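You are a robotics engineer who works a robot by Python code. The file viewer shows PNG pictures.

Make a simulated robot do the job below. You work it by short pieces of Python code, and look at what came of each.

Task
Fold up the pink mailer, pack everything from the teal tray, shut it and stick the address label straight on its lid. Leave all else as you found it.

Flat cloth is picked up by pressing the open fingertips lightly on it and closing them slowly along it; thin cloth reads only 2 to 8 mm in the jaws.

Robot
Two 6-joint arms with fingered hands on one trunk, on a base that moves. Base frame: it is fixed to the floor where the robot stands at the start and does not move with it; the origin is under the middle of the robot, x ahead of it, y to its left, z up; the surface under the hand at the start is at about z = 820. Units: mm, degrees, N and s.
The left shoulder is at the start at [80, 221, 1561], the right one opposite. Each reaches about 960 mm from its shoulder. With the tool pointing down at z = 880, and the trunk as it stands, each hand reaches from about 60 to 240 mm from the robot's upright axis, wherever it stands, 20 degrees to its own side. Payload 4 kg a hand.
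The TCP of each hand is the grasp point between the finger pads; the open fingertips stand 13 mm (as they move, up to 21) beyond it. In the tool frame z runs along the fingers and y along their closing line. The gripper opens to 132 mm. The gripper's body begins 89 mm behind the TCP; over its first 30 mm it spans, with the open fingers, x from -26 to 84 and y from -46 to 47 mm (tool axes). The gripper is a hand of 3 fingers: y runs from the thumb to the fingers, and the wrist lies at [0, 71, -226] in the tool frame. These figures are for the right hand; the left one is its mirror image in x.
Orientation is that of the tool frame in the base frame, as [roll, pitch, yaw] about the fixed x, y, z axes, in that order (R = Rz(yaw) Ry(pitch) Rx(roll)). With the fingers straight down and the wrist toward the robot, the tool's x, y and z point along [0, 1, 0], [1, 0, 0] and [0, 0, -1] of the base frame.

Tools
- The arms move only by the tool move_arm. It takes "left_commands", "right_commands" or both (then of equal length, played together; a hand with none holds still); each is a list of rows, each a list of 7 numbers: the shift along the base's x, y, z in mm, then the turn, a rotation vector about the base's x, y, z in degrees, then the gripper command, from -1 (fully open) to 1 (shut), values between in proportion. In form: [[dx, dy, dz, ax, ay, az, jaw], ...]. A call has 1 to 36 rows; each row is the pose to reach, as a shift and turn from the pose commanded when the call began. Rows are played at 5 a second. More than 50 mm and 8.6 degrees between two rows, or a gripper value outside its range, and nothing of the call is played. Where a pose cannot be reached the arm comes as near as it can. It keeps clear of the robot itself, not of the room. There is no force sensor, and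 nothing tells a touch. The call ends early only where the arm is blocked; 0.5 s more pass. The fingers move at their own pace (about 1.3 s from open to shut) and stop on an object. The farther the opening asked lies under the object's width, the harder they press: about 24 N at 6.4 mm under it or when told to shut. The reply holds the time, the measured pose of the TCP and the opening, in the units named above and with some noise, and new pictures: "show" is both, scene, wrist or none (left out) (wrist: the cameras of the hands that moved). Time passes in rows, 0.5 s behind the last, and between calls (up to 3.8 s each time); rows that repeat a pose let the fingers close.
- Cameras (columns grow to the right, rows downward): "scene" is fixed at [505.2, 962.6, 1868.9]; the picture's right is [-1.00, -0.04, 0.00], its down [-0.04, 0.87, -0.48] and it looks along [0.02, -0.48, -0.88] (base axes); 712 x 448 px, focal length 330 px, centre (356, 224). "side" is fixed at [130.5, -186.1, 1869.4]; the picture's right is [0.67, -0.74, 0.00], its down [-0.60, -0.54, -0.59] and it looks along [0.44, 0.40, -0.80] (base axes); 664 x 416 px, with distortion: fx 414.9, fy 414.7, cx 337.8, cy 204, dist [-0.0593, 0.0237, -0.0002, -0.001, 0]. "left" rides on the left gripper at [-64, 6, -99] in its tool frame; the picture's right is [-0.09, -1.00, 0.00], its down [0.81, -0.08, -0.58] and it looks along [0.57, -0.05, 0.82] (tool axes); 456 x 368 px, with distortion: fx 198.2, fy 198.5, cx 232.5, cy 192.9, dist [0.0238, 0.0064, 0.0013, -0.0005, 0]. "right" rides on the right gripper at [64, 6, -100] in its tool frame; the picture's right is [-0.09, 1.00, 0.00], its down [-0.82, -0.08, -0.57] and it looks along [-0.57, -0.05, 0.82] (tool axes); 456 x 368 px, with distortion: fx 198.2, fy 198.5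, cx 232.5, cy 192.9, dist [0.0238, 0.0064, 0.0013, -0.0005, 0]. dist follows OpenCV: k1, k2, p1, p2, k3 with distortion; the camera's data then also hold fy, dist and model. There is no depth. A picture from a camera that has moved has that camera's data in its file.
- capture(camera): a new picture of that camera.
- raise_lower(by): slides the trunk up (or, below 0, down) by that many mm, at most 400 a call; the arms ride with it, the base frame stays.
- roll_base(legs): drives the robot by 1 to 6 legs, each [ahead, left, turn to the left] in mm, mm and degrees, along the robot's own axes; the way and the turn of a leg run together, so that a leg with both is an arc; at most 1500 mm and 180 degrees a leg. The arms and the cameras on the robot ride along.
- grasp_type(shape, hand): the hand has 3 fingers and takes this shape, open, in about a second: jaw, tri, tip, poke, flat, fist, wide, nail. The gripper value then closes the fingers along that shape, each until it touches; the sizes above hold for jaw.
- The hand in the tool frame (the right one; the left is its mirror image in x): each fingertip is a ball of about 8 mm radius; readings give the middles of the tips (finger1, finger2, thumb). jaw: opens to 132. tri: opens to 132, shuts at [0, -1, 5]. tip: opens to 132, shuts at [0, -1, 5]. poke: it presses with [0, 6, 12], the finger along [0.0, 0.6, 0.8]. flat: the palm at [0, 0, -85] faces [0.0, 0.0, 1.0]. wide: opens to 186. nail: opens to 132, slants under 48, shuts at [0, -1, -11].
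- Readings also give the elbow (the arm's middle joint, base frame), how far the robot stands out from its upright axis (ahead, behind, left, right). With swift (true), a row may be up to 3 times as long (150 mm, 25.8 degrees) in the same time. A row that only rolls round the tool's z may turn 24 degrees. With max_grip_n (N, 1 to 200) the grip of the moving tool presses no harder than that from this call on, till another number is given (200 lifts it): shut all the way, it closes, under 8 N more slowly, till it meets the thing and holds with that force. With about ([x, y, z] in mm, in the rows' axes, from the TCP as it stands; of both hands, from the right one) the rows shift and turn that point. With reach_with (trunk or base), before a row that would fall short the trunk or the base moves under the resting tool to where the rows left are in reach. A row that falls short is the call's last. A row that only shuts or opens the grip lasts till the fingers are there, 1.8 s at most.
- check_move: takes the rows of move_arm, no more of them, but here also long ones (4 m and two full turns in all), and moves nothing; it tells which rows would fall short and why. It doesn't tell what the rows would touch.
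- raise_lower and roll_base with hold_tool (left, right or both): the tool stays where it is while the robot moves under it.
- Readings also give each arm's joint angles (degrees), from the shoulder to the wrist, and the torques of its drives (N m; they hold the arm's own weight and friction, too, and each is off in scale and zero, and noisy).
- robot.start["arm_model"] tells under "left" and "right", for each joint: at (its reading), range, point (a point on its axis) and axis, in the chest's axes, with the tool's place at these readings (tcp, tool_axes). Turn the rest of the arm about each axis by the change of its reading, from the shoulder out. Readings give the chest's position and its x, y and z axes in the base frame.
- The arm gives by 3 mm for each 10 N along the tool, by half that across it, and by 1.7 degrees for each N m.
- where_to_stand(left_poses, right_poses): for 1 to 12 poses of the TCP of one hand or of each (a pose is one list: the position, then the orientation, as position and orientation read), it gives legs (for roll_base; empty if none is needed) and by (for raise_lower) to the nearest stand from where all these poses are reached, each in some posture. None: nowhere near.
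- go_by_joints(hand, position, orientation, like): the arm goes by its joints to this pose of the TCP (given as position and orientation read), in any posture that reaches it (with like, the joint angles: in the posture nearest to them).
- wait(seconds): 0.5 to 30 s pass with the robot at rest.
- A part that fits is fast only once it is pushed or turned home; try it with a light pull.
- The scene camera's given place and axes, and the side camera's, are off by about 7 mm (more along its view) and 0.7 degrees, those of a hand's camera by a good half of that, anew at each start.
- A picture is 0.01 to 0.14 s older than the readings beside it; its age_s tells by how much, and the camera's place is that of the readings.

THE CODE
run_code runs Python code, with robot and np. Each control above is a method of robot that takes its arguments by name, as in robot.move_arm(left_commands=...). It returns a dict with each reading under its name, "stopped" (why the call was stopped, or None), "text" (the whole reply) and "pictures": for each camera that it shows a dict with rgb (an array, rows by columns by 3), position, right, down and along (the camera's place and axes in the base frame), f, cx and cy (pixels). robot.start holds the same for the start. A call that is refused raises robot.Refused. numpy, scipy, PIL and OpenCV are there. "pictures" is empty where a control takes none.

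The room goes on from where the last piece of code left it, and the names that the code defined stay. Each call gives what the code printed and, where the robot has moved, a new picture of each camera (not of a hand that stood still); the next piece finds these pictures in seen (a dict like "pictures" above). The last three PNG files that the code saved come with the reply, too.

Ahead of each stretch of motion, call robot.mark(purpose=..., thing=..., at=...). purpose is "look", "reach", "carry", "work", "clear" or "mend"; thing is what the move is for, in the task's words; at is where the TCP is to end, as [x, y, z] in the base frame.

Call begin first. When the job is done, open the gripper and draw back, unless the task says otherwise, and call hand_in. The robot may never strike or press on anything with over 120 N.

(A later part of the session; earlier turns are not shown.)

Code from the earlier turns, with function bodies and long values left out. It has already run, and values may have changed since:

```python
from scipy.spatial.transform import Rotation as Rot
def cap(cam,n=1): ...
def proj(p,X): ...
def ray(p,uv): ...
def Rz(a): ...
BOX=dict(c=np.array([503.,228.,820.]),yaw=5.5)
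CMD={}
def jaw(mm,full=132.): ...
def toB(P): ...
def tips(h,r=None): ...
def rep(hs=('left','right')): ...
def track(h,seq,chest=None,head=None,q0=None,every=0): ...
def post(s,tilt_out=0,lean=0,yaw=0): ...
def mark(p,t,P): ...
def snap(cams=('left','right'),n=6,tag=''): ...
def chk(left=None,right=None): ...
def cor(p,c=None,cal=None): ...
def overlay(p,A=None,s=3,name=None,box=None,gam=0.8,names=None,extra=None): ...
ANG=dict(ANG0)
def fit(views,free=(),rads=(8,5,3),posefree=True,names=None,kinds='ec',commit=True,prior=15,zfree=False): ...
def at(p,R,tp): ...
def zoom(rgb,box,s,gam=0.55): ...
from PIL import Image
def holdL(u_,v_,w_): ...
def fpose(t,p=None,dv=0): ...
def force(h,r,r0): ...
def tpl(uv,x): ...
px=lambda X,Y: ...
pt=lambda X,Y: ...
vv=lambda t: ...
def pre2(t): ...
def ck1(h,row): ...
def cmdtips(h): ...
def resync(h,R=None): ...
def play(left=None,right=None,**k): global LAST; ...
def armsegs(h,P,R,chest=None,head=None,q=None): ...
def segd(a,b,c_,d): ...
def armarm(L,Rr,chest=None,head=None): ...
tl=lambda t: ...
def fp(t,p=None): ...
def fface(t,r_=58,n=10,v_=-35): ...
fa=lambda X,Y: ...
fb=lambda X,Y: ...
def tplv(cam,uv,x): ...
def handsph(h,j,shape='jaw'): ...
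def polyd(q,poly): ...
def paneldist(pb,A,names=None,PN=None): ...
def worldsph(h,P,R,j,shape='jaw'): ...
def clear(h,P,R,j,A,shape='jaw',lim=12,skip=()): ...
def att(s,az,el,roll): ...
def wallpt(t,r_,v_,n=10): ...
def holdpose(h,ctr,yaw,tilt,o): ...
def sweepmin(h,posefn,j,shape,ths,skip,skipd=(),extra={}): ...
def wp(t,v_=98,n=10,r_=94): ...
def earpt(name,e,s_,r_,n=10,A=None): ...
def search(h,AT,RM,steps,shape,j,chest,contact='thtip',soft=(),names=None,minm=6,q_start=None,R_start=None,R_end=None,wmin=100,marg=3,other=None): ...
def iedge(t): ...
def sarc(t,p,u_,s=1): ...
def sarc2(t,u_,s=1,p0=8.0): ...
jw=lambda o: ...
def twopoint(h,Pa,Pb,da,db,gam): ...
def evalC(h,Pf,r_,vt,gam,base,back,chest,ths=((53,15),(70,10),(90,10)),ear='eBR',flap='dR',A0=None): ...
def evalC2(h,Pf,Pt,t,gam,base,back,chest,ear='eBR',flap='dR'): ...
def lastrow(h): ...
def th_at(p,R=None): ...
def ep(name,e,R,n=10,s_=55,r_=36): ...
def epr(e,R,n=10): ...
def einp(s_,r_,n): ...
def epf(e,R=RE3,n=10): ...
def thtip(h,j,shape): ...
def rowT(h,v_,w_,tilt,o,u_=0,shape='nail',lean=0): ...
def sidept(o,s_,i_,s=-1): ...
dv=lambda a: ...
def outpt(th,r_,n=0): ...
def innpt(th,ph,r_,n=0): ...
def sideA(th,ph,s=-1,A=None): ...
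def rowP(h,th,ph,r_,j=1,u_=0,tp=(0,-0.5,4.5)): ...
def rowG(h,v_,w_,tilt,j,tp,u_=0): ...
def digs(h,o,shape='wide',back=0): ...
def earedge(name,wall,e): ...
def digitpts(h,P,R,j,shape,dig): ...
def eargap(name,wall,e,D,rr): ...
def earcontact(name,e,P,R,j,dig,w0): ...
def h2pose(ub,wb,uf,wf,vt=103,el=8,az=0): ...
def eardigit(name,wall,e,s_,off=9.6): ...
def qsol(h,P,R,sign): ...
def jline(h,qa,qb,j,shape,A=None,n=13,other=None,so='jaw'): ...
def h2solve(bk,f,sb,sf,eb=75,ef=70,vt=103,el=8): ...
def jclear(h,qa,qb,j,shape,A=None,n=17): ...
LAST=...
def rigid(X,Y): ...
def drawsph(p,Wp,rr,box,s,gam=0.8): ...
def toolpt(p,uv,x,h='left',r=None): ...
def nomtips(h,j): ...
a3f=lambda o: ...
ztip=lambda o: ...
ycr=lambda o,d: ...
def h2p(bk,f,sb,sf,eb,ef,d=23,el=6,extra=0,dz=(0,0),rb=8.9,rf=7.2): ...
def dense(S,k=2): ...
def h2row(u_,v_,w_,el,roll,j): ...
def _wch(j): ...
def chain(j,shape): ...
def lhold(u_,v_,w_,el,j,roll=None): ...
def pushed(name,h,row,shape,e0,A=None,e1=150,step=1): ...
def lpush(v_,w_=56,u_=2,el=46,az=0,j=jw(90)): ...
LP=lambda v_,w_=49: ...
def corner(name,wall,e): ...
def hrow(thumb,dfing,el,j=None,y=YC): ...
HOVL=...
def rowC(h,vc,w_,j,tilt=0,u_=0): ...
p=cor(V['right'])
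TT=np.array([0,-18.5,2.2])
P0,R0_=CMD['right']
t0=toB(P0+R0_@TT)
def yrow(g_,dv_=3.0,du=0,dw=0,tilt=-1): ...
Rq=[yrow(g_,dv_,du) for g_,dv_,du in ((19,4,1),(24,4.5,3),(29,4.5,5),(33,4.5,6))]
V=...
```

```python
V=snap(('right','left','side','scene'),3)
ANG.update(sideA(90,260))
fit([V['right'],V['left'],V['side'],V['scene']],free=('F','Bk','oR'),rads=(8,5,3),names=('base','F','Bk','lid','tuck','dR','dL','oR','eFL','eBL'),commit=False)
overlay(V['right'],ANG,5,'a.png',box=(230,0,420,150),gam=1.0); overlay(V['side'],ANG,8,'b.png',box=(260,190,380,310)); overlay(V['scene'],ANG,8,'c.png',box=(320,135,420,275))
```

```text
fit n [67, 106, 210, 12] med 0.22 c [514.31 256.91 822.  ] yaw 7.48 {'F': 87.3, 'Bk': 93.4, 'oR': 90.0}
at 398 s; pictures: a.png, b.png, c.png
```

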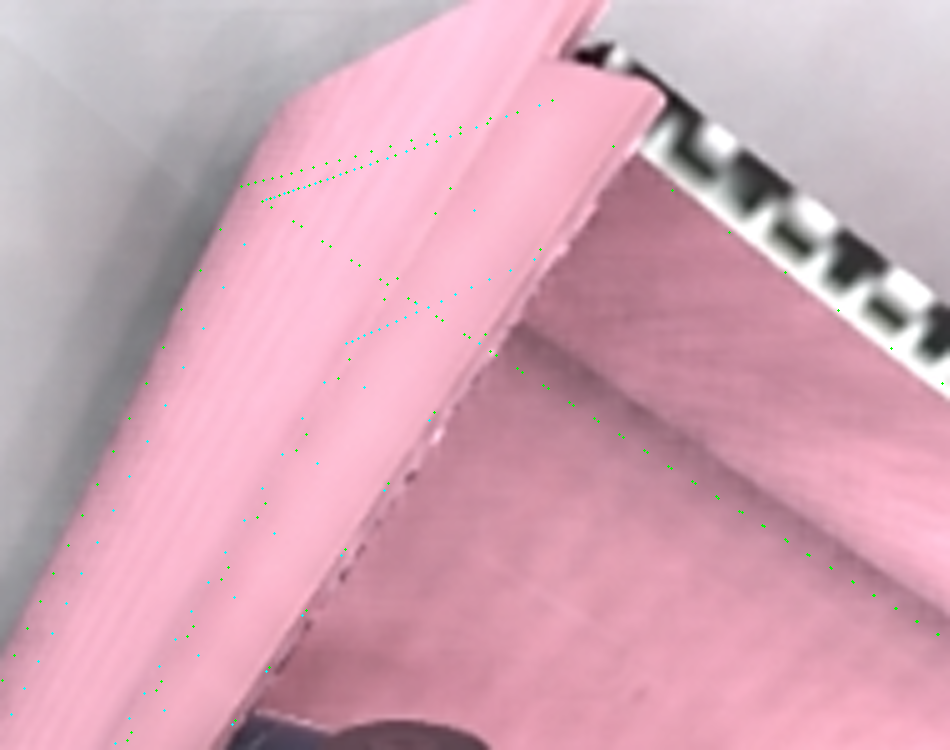

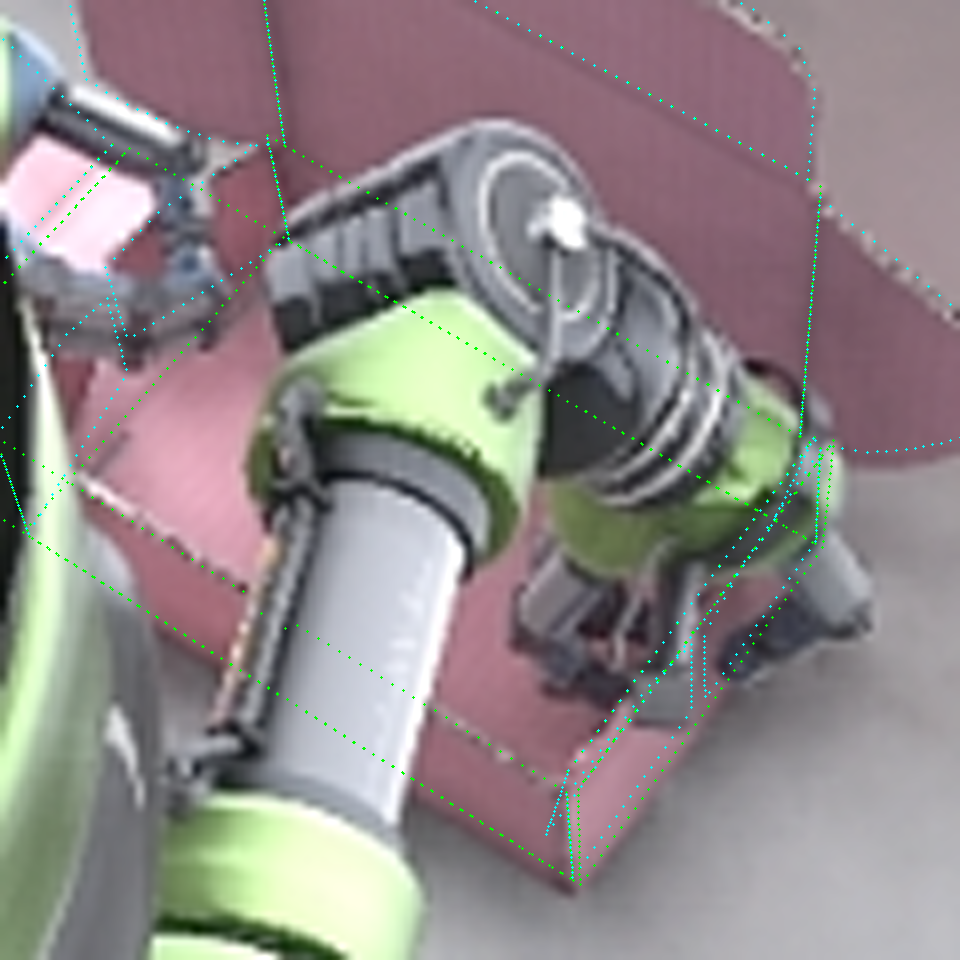

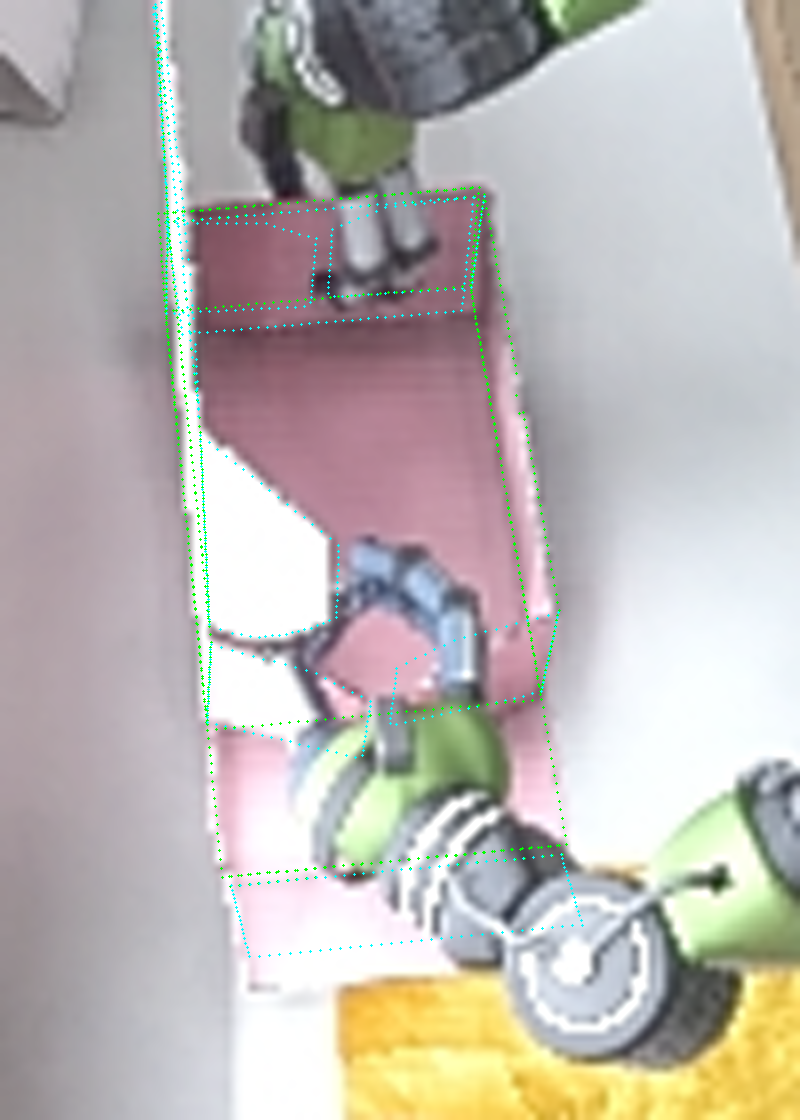

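```python
fit([V['right'],V['left'],V['side'],V['scene']],free=('F','Bk'),rads=(8,5,3),names=('base','F','Bk','lid','tuck','dR','dL','oR','eFL','eBL'))
print([np.round(toB(t),1) for t in tips('right')]); TT=np.array([0,-16,2.2]); P0,R0_=CMD['right']; t0=toB(P0+R0_@TT); print(t0, Rot.from_matrix(Rz(-BOX['yaw'])@R0_@post(-1,0,0,90).T).as_rotvec(degrees=True))
Rq=[yrow(g_,dv_,du,dw,0) for g_,dv_,du,dw in ((30,-0.3,-1,-1),(24,-0.6,-3,-4),(18,-1,-5,-7),(12,-1,-7,-10),(6,-1,-9,-12.5),(1,-1,-10,-14),(0,-1,-10,-14))]
if chk(right=Rq):
    mark('work','pink mailer: right inner wall',Rq[-1][0]); play(right=Rq); rep(); print(force('left',LAST,HOVL))
    V=snap(('right',),1); overlay(V['right'],sideA(90,265),2,'b.png',gam=1.0)
```

```text
fit n [67, 106, 210, 12] med 0.22 c [514.31 256.91 822.  ] yaw 7.48 {'F': 87.3, 'Bk': 93.4}
[array([-25.6, -96.8,  35.3]), array([  1.8, -94.9,  39.7]), array([   8.4, -126.4,   41. ])]
[   8.8  -127.17   40.57] [-0.97 -0.3  34.17]
check: ok
t 400.0 stopped None chest [43.5, 200.6, 1540.9]
left tcpB [ 1.2 94.  73.5] err [ 1.9 -0.2  4.1] [0.8 0.7 0.2] open 4.2 wide
   tips tool [[-11.6, 3.4, 2.4], [12.3, 2.9, 2.1], [0.0, 0.1, -2.1]] 
   tips box [[-3.4, 93.7, 62.1], [-0.1, 89.6, 85.4], [1.1, 96.1, 73.9]]
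   q [17.7, 3.9, 0.0, 51.5, -85.4, 61.1, -34.9] tau [-0.99, 3.38, -1.3, 1.24, -1.53, -0.61, -1.09]
right tcpB [  -0.5 -114.2   34.9] err [ 0.7 -2.   6.1] [-0.1 -0.2  0.3] open 22.3 jaw
   tips tool [[11.9, 14.1, 2.1], [-11.6, 14.3, 3.0], [-0.5, -13.0, 0.9]] 
   tips box [[-12.5, -100.2, 32.7], [11.0, -99.9, 31.9], [0.1, -127.2, 34.0]]
   q [-25.6, 10.1, 0.0, 69.8, -36.6, -96.7, -65.3] tau [-2.08, 8.18, 0.6, 2.42, 1.88, 0.87, 0.37]
[ -4.2   2.4 -11.3]
at 400 s; pictures: scene, right, side, b.png
```

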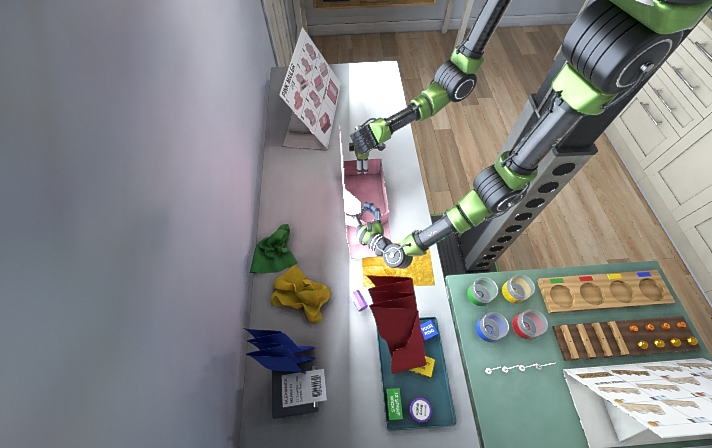

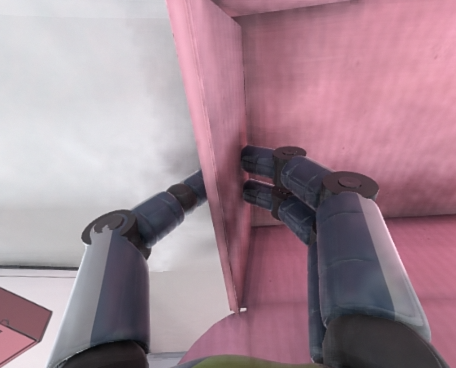

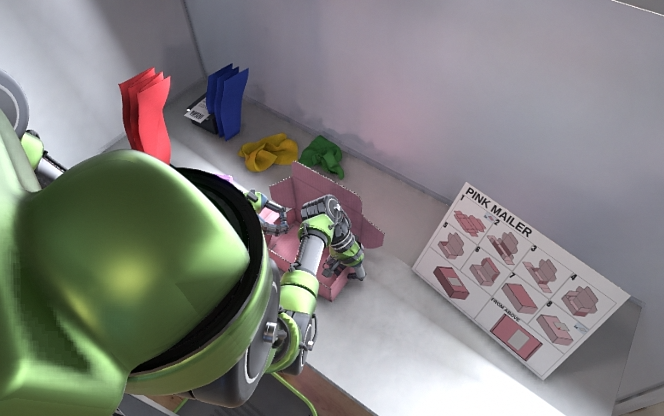

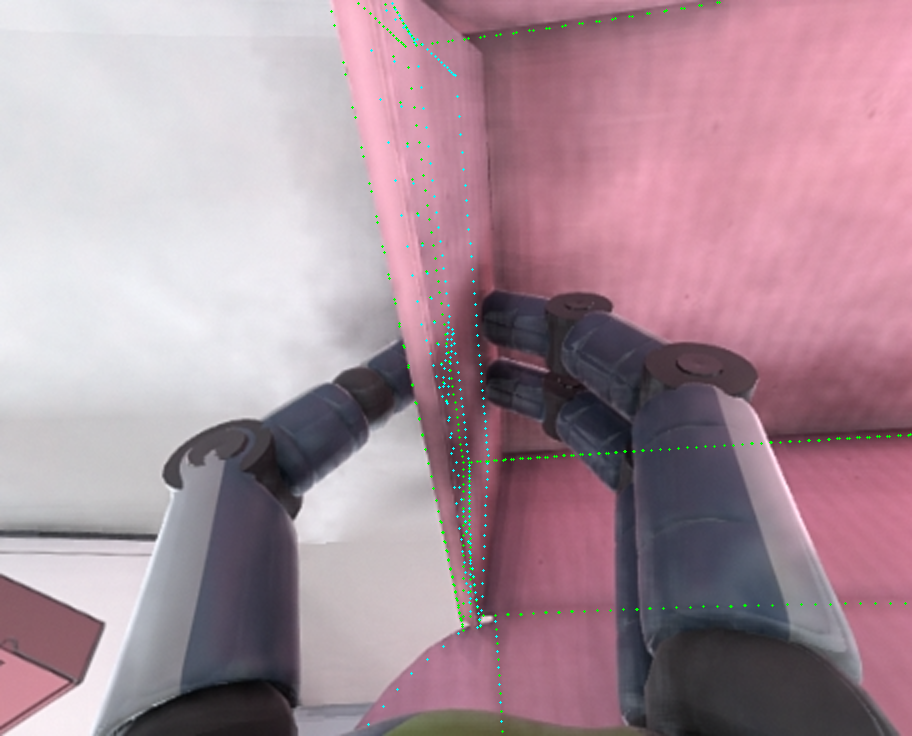

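```python
V=snap(('right','left','side','scene'),4)
fit([V['right'],V['left'],V['side'],V['scene']],free=('F','Bk'),rads=(8,5,3),names=('base','F','Bk','lid','tuck','dR','dL','oR','eFL','eBL'))
Image.fromarray(zoom(V['right']['rgb'],(160,0,290,160),6,0.8)).save('a.png')
Image.fromarray(zoom(V['right']['rgb'],(200,190,290,325),7,0.7)).save('b.png')
p=cor(V['right']); o=toB(p['position']); print(o,[np.round(toB(t),1) for t in tips('right')])
def bray(p,uv,axis,val):
    d=Rz(-BOX['yaw'])@ray(p,[uv])[0]; o=toB(p['position']); return np.round(o+d*(val-o[axis])/d[axis],1)
for uv in ((241,25),(244.5,80),(247,140),(251,228)): print(uv,bray(p,uv,2,3))
for uv in ((166,0),(200,170),(231,313)): print('top outer',bray(p,uv,2,77))
for uv in ((186,0),(244,310)): print('top inner',bray(p,uv,2,77))
```

```text
fit n [36, 108, 211, 17] med 0.24 c [514.09 256.49 822.  ] yaw 7.50 {'F': 86.9, 'Bk': 93.4}
[ -64.73 -105.97  136.52] [array([-12.2, -99.8,  32.7]), array([ 11.3, -99.5,  31.9]), array([   0.3, -126.8,   34. ])]
(241, 25) [-73.7 -99.9   3. ]
(244.5, 80) [-49.5 -99.5   3. ]
(247, 140) [-13.3 -99.8   3. ]
(251, 228) [  73.3 -100.4    3. ]
top outer [ -74.1 -119.    77. ]
top outer [ -32.8 -119.7   77. ]
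top outer [  71.9 -119.3   77. ]
top inner [ -73.7 -114.8   77. ]
top inner [  68.8 -110.8   77. ]
at 400 s; pictures: a.png, b.png
```

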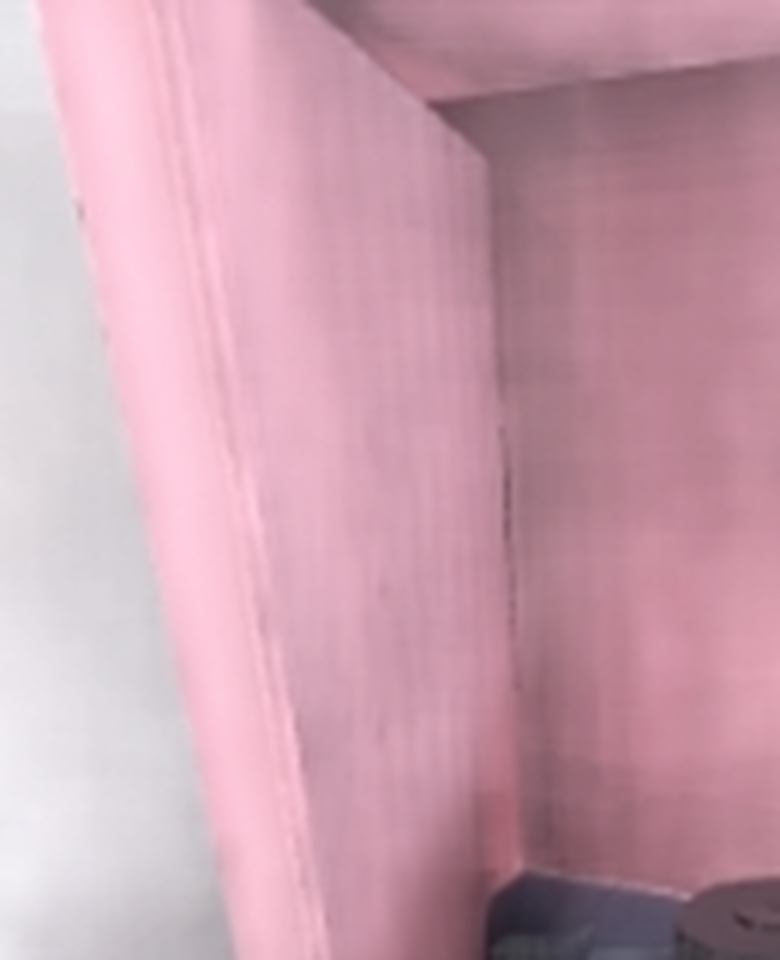

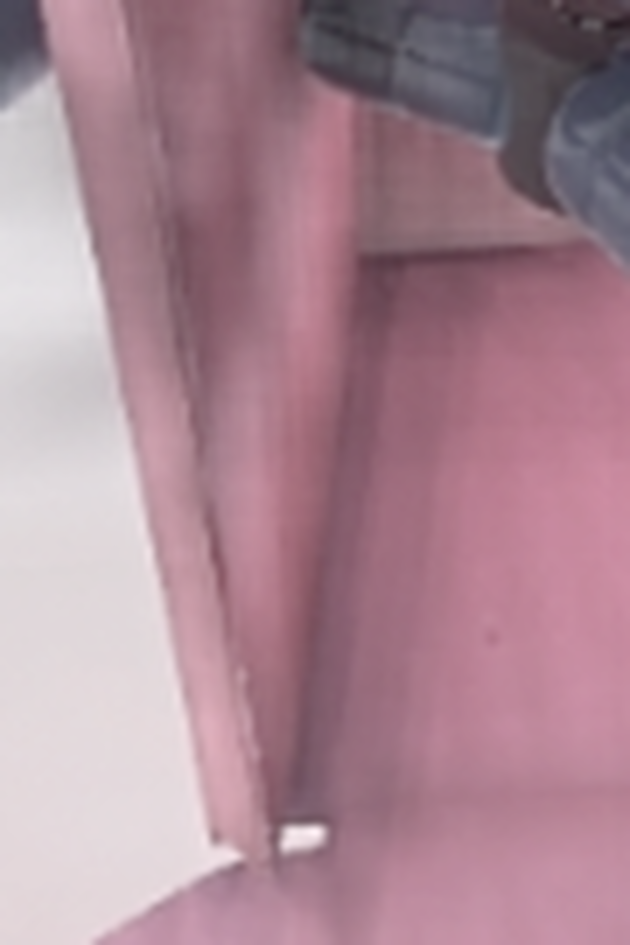

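```python
import inspect
from PIL import Image
P_={c:cap(c,4) for c in ['right','side','scene','left']}
for c in ['right','side','scene']:
    im=P_[c]['rgb']
    Image.fromarray(np.uint8(im)).resize((im.shape[1]*2,im.shape[0]*2),Image.LANCZOS).save(f'{c}_now.png')
```

```text
at 400 s; pictures: right_now.png, side_now.png, scene_now.png
```

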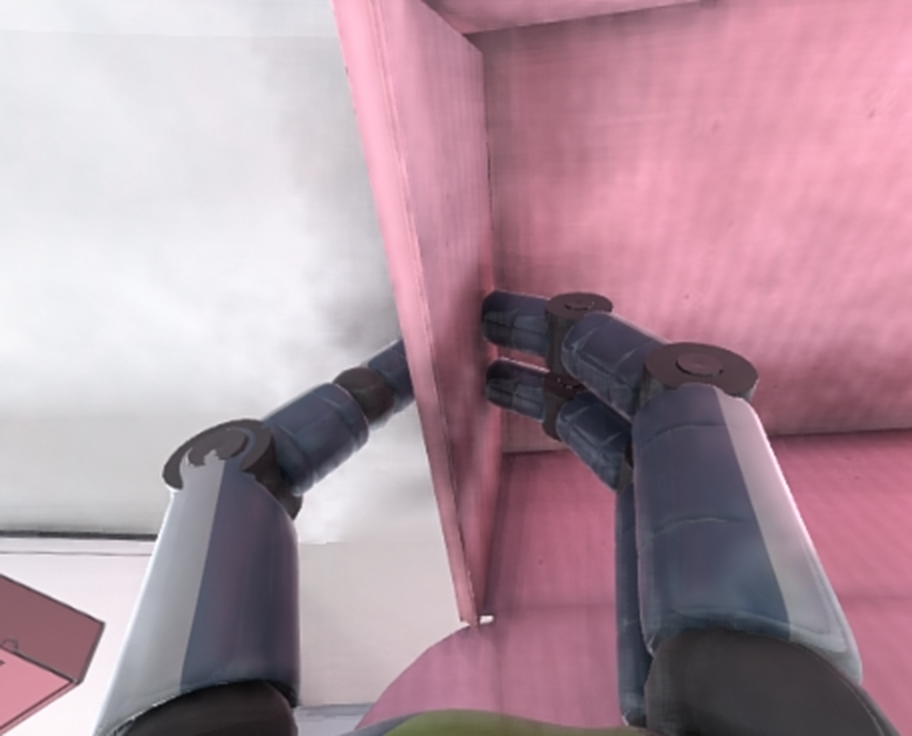

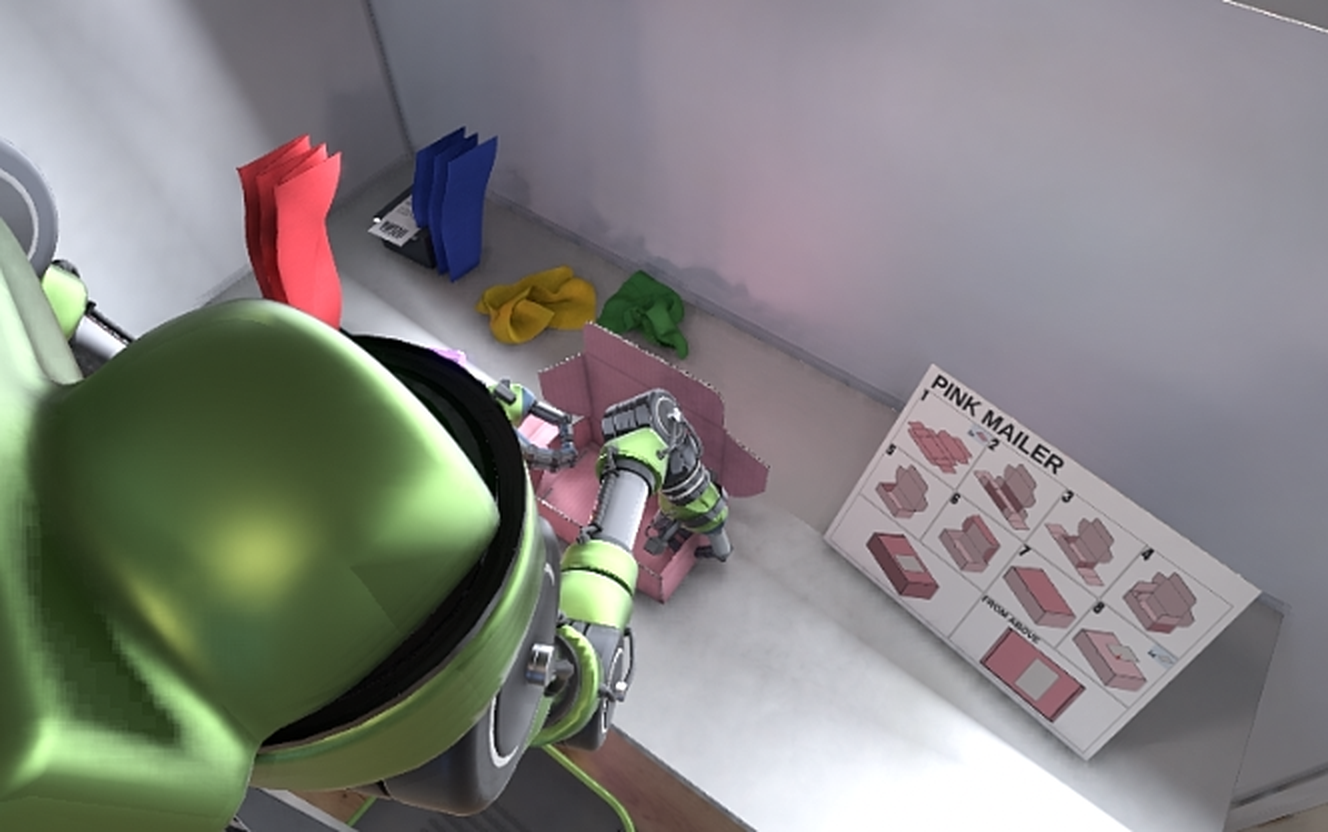

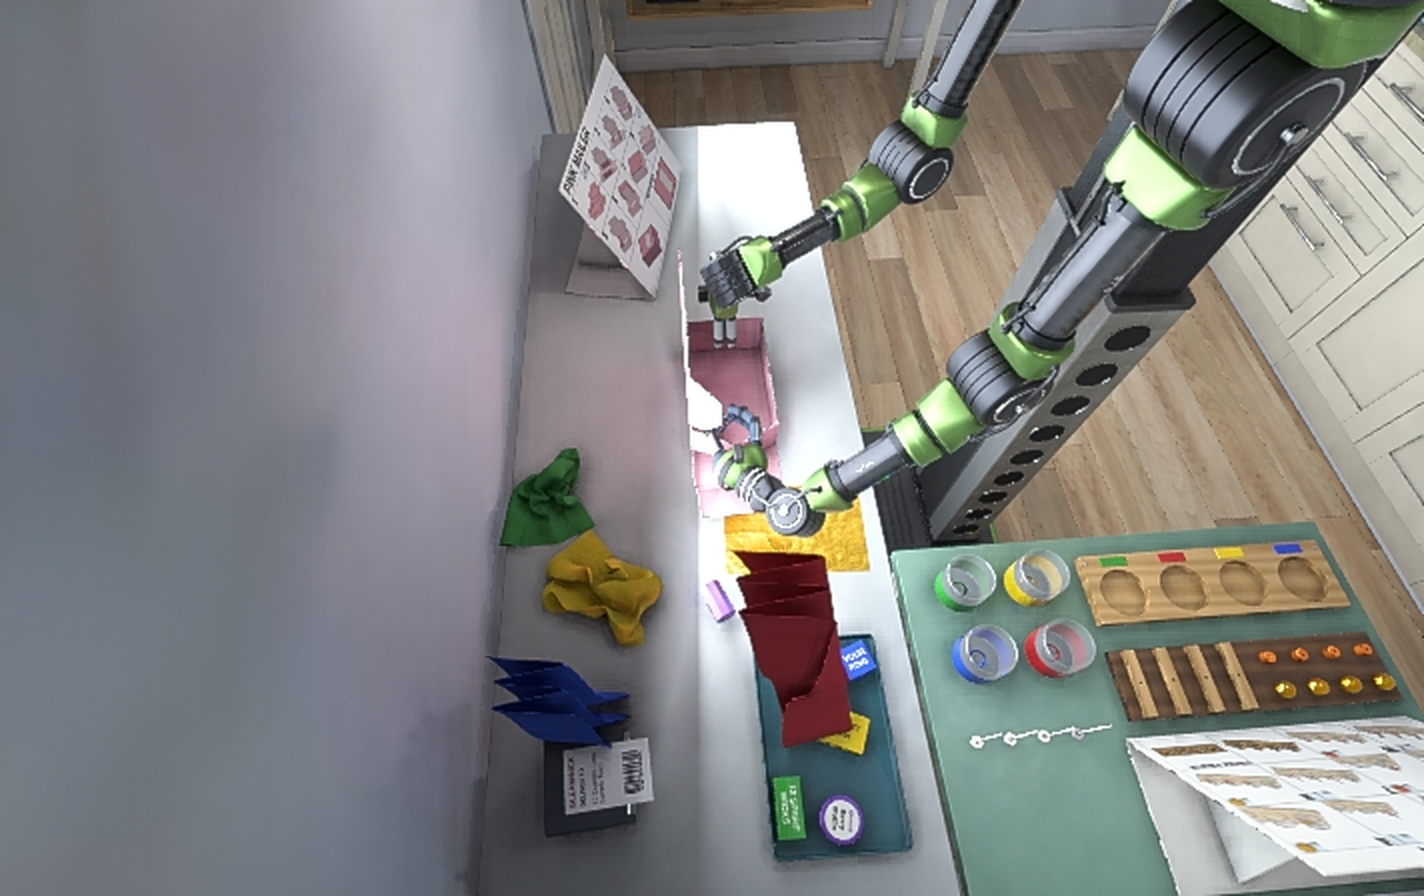

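```python
R_before=LAST
Pc,Rc=CMD['right']
mark('work','pink mailer, right inner wall',Pc+[0,0,-19])
S=[(Pc+[0,0,-d],Rc,1) for d in (5,10,15,19)]
chk(None,S)
r=play(None,S)
rep(('right',))
print(force('right',LAST,R_before))
p=cap('right',5)
Image.fromarray(zoom(p['rgb'],(150,0,330,340),3,0.8)).save('z.png')
```

```text
check: ok
t 401.1 stopped None chest [43.0, 200.2, 1540.9]
right tcpB [  -0.7 -115.1   18.9] err [ 0.2 -3.3  9.1] [-0.2 -0.3 -0.2] open 22.4 jaw
   tips tool [[12.1, 10.6, 1.3], [-12.4, 10.9, 1.0], [0.3, -13.0, 0.3]] 
   tips box [[-12.8, -104.4, 17.5], [11.7, -104.2, 17.9], [-1.1, -128.1, 18.6]]
   q [-25.5, 11.4, 0.0, 65.1, -36.5, -94.3, -63.0] tau [-4.36, 6.69, 0.6, 1.02, 2.84, 1.73, 0.24]
[ 0.7  4.3 -7.3]
at 401 s; pictures: scene, right, side, z.png
```

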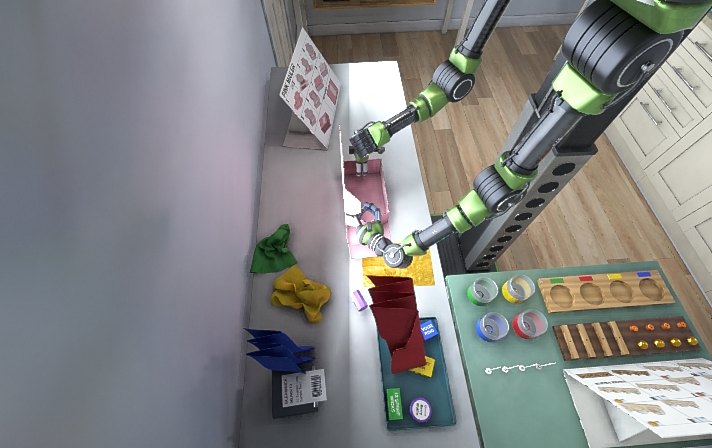

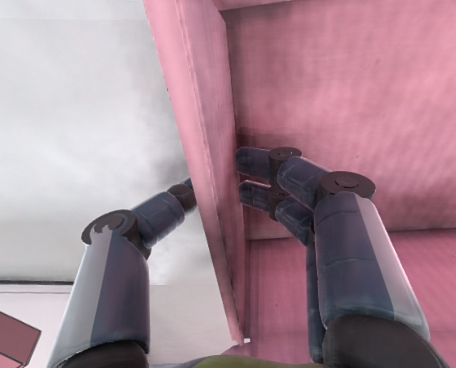

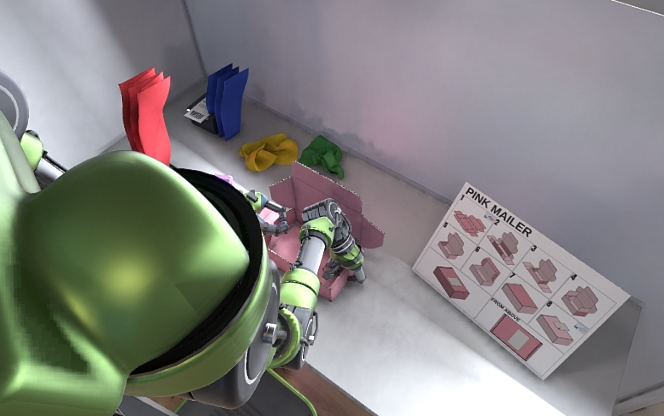

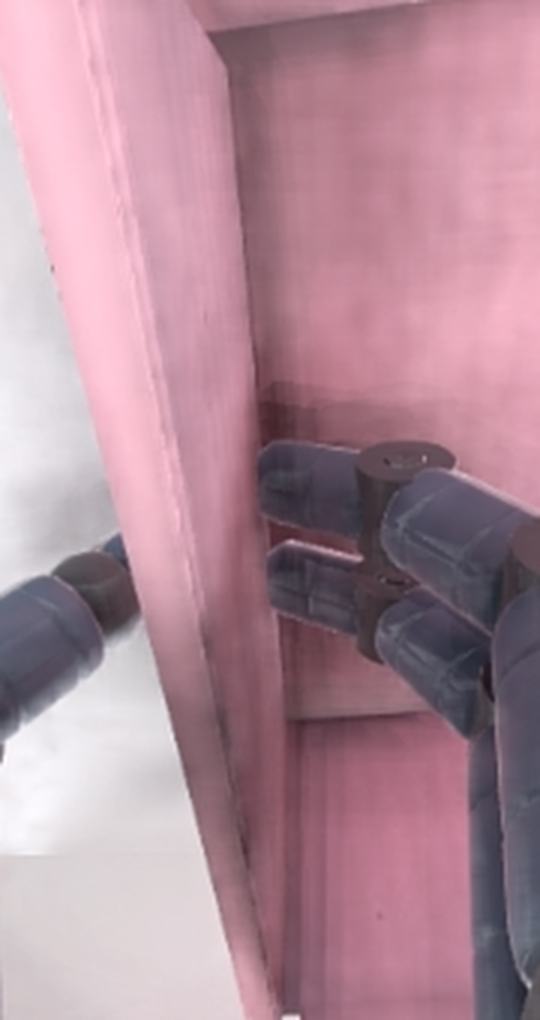

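```python
print(LAST['text'][:300]); print([l for l in LAST['text'].split('\n') if 'lick' in l or 'sound' in l or 'hear' in l])
p=cap('right',8); p['cam']='right'
A=sideA(90,270,-1)
print(ANG)
overlay(p,A,3,'o.png',(130,0,330,368),0.8,names=['iR','oR','sR','base'])
q=cap('scene',8)
Image.fromarray(zoom(q['rgb'],(330,140,400,200),12,0.7)).save('z.png')
l=cap('left',6)
Image.fromarray(zoom(l['rgb'],(0,0,456,368),2,0.8)).save('l.png')
```

```text
t: 401.1
left_position: [502.9, 350.2, 895.6]
left_orientation: [149.2, -77.4, -49.4]
left_opening: 4.1
left_shape: wide
left_fingertips: [[-12.6, 3.2, 1.5], [12.3, 2.9, 2.1], [0.0, 0.1, -2.1]]
left_joint angles: [17.7, 4.0, 0.0, 51.4, -85.4, 61.1, -34.9]
left_joint torques: [-1.68, 3.01, -1.36, 1.8
[]
{'F': 86.9041308350932, 'Bk': 93.39318965437926, 'lid': -2.839127054678188, 'tuck': 0.014097891242738667, 'eFL': 80.56133872977442, 'eFR': 90, 'eBL': 70.68231809206037, 'eBR': 90, 'dL': 50.82041569117705, 'dR': 0.980323548081679, 'oL': 0, 'oR': 90, 'sL': 19.600637196927064, 'sR': 85.0, 'iL': 20.16456096040911, 'iR': 85.0}
at 401 s; pictures: o.png, z.png, l.png
```

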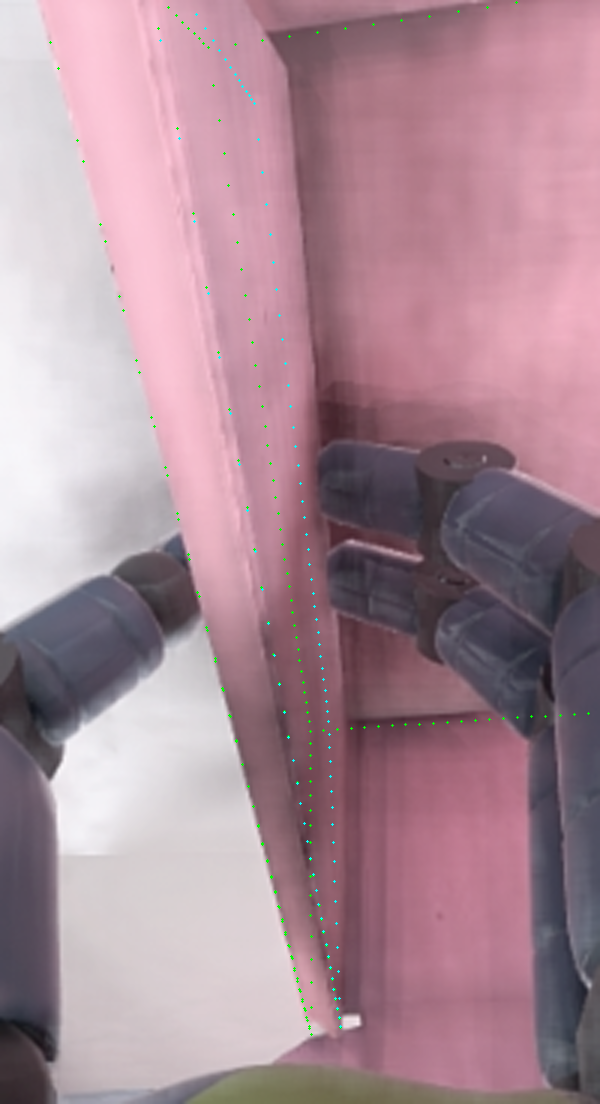

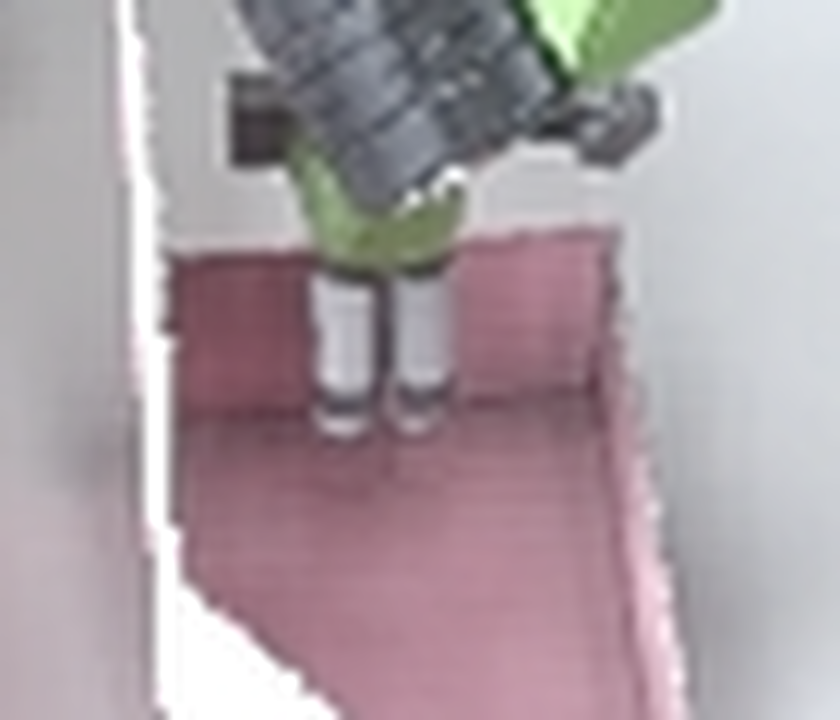

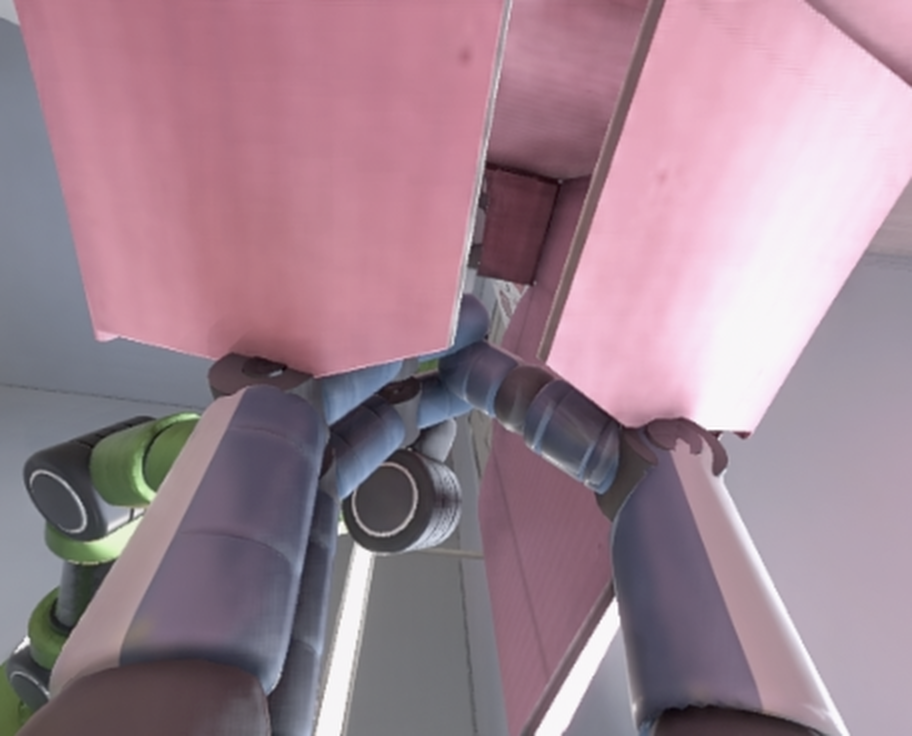

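```python
def px(x,y,box=(130,0),s=3): return ((x+0.5)/s-0.5+box[0],(y+0.5)/s-0.5+box[1])
for uv in [(287,68),(299,200),(316,380),(342,700)]:
    print('foot',np.round(bray(p,px(*uv),2,2.5),1))
for uv in [(318,480),(328,578)]:
    print('tip end',np.round(bray(p,px(*uv),2,17.7),1))
for uv in [(38,10),(195,600),(305,1025)]:
    print('top outer',np.round(bray(p,px(*uv),2,76),1))
for uv in [(135,10),(262,600),(340,1025)]:
    print('top inner',np.round(bray(p,px(*uv),2,77),1))
T=tips('right'); print(proj(cor(p),T))
im=zoom(p['rgb'],(200,0,280,140),8,0.7); im2=zoom(p['rgb'],(200,130,280,270),8,0.5)
Image.fromarray(np.hstack([im,im2])).save('z.png')
```

```text
foot [ -75.6 -111.7    2.5]
foot [ -59.7 -111.6    2.5]
foot [ -30.8 -111.4    2.5]
foot [  57.2 -112.     2.5]
tip end [ -17.2 -112.3   17.7]
tip end [   5.  -112.2   17.7]
top outer [ -72.4 -122.1   76. ]
top outer [ -34.9 -122.1   76. ]
top outer [  59.7 -121.7   76. ]
top inner [ -71.9 -117.1   77. ]
top inner [ -35.1 -116.    77. ]
top inner [  57.1 -115.4   77. ]
[[244.75 159.48]
 [247.57 194.48]
 [207.16 181.4 ]]
at 401 s; pictures: z.png
```

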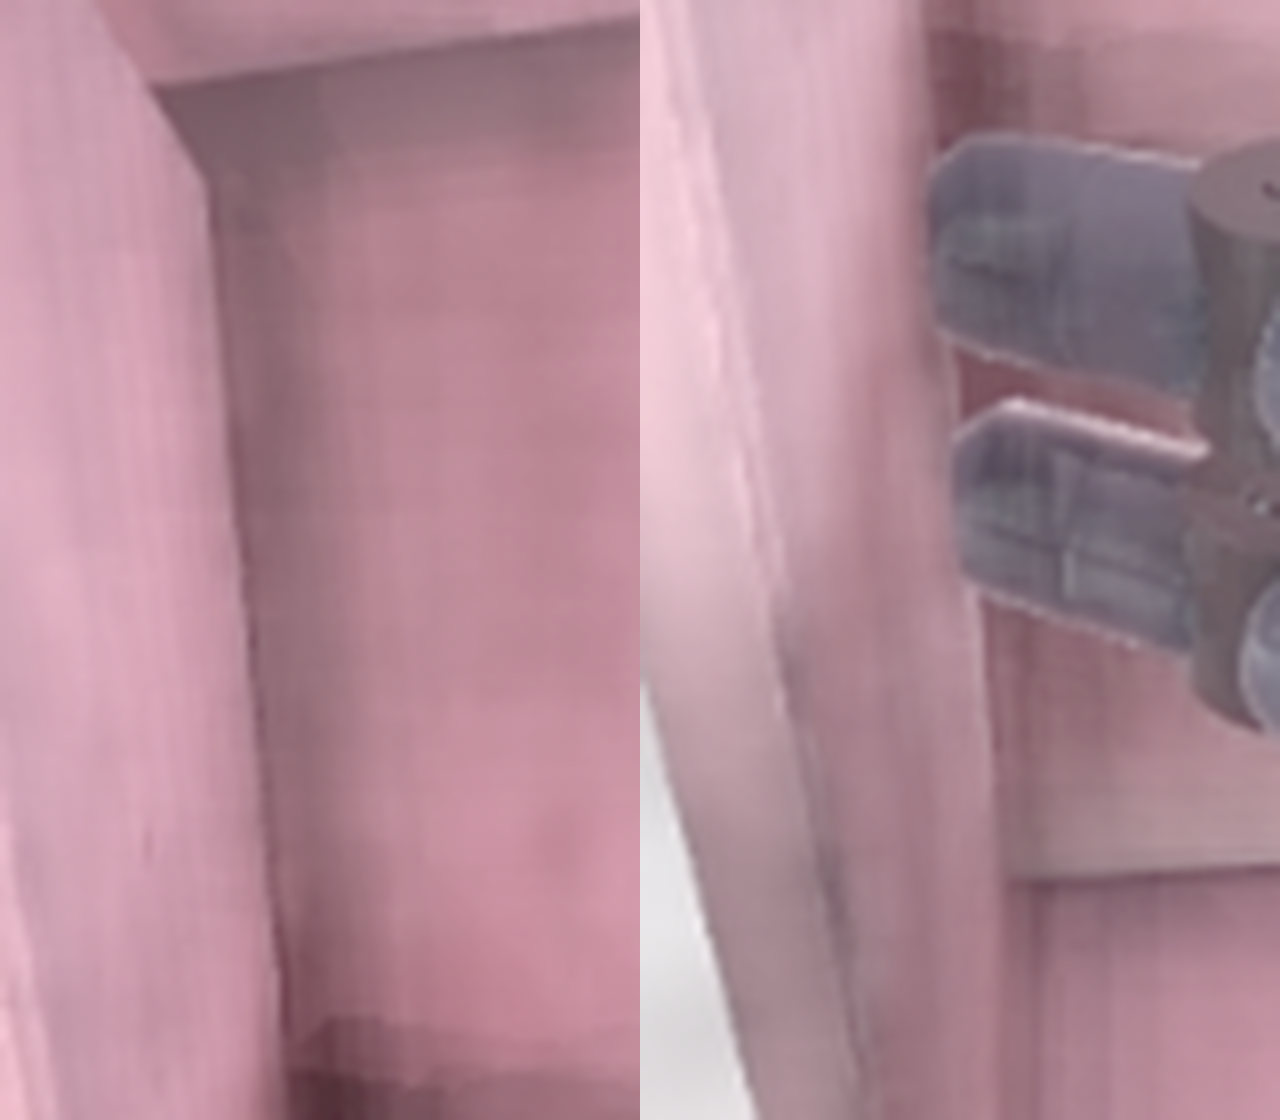

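```python
Pc,Rc=CMD['right']
mark('work','pink mailer, right inner wall (check the click)',Pc+[0,0,9])
d=Rz(BOX['yaw'])@np.array([0,-2.5,0])
S=[(Pc+d*0.5+[0,0,5],Rc,1),(Pc+d+[0,0,9],Rc,jaw(28))]
r=play(None,S)
rep(('right',))
p=cap('right',6); p['cam']='right'
overlay(p,A,3,'o.png',(130,0,330,368),0.8,names=['iR','oR','sR','base'])
```

```text
t 402.0 stopped None chest [46.5, 200.9, 1542.9]
right tcpB [  -0.5 -113.2   19.3] err [0.5 1.1 0.5] [-0.1 -0.   0. ] open 27.0 jaw
   tips tool [[11.5, 13.7, 1.8], [-11.9, 14.5, 1.4], [0.0, -15.6, 0.9]] 
   tips box [[-12.0, -99.5, 17.5], [11.4, -98.7, 17.9], [-0.5, -128.8, 18.4]]
   q [-25.4, 11.0, 0.0, 66.0, -36.2, -94.6, -63.5] tau [-0.31, 12.64, 0.5, 5.47, -0.49, -0.32, 0.06]
at 402 s; pictures: scene, right, side, o.png
```

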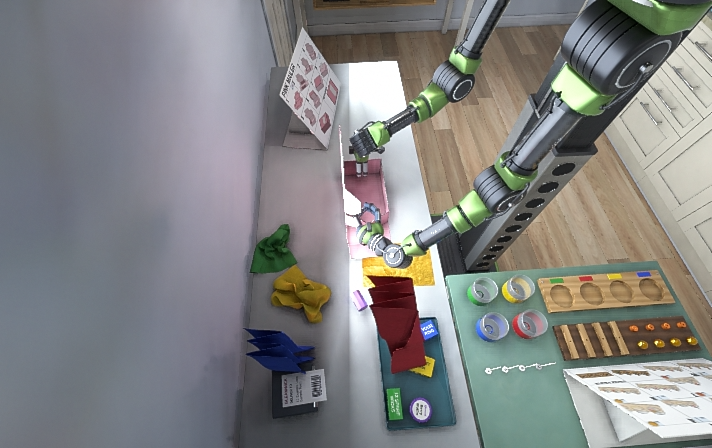

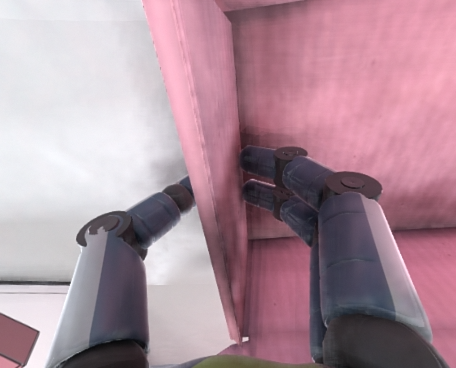

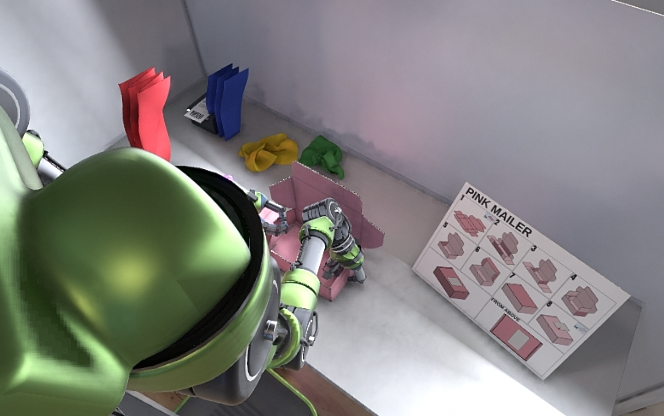

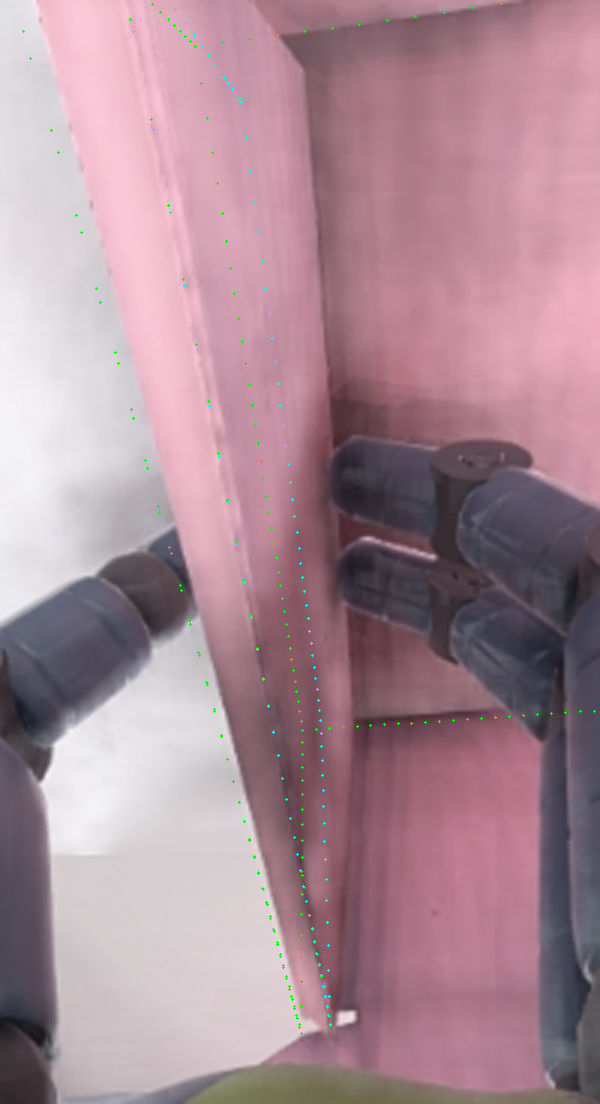

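```python
R_free=LAST
Pc,Rc=CMD['right']
TT=np.array([0,-14.,1.]); t0=toB(Pc+Rc@TT); print(t0, np.round(Rz(-BOX['yaw'])@Rc,3))
mark('work','pink mailer, right inner wall',Pc+[0,0,-8])
S=[yrow(0,0,0,0,0)]+[yrow(g_,0,0,dw,0) for g_,dw in ((6,-1),(12,-2),(12,-2),(4,-2),(-4,-2),(-10,-3),(-10,-5),(-3,-7),(2,-9))]
chk(None,S)
r=play(None,S)
rep(('right',)); print(force('right',LAST,R_free))
p=cap('right',6); p['cam']='right'
overlay(p,A,3,'o.png',(130,0,330,368),0.8,names=['iR','oR','sR','base'])
```

```text
[  -0.97 -128.29   17.77] [[-1.  0.  0.]
 [ 0.  1.  0.]
 [ 0.  0. -1.]]
check: ok
t 404.6 stopped None chest [45.6, 199.1, 1543.3]
right tcpB [  -1.5 -116.    16.3] err [-0.1 -1.7  6.5] [-0.4 -0.2 -0.3] open 15.4 jaw
   tips tool [[11.4, 10.4, 2.0], [-11.9, 9.0, 3.6], [-0.6, -10.7, 0.8]] 
   tips box [[-13.2, -105.9, 14.2], [10.1, -106.7, 12.7], [-0.6, -126.7, 15.6]]
   q [-25.5, 11.0, 0.0, 65.3, -37.0, -93.0, -64.3] tau [-3.28, 8.79, 0.59, 3.29, 1.38, 1.2, 0.13]
[  1.3   6.5 -14.3]
at 405 s; pictures: scene, right, side, o.png
```

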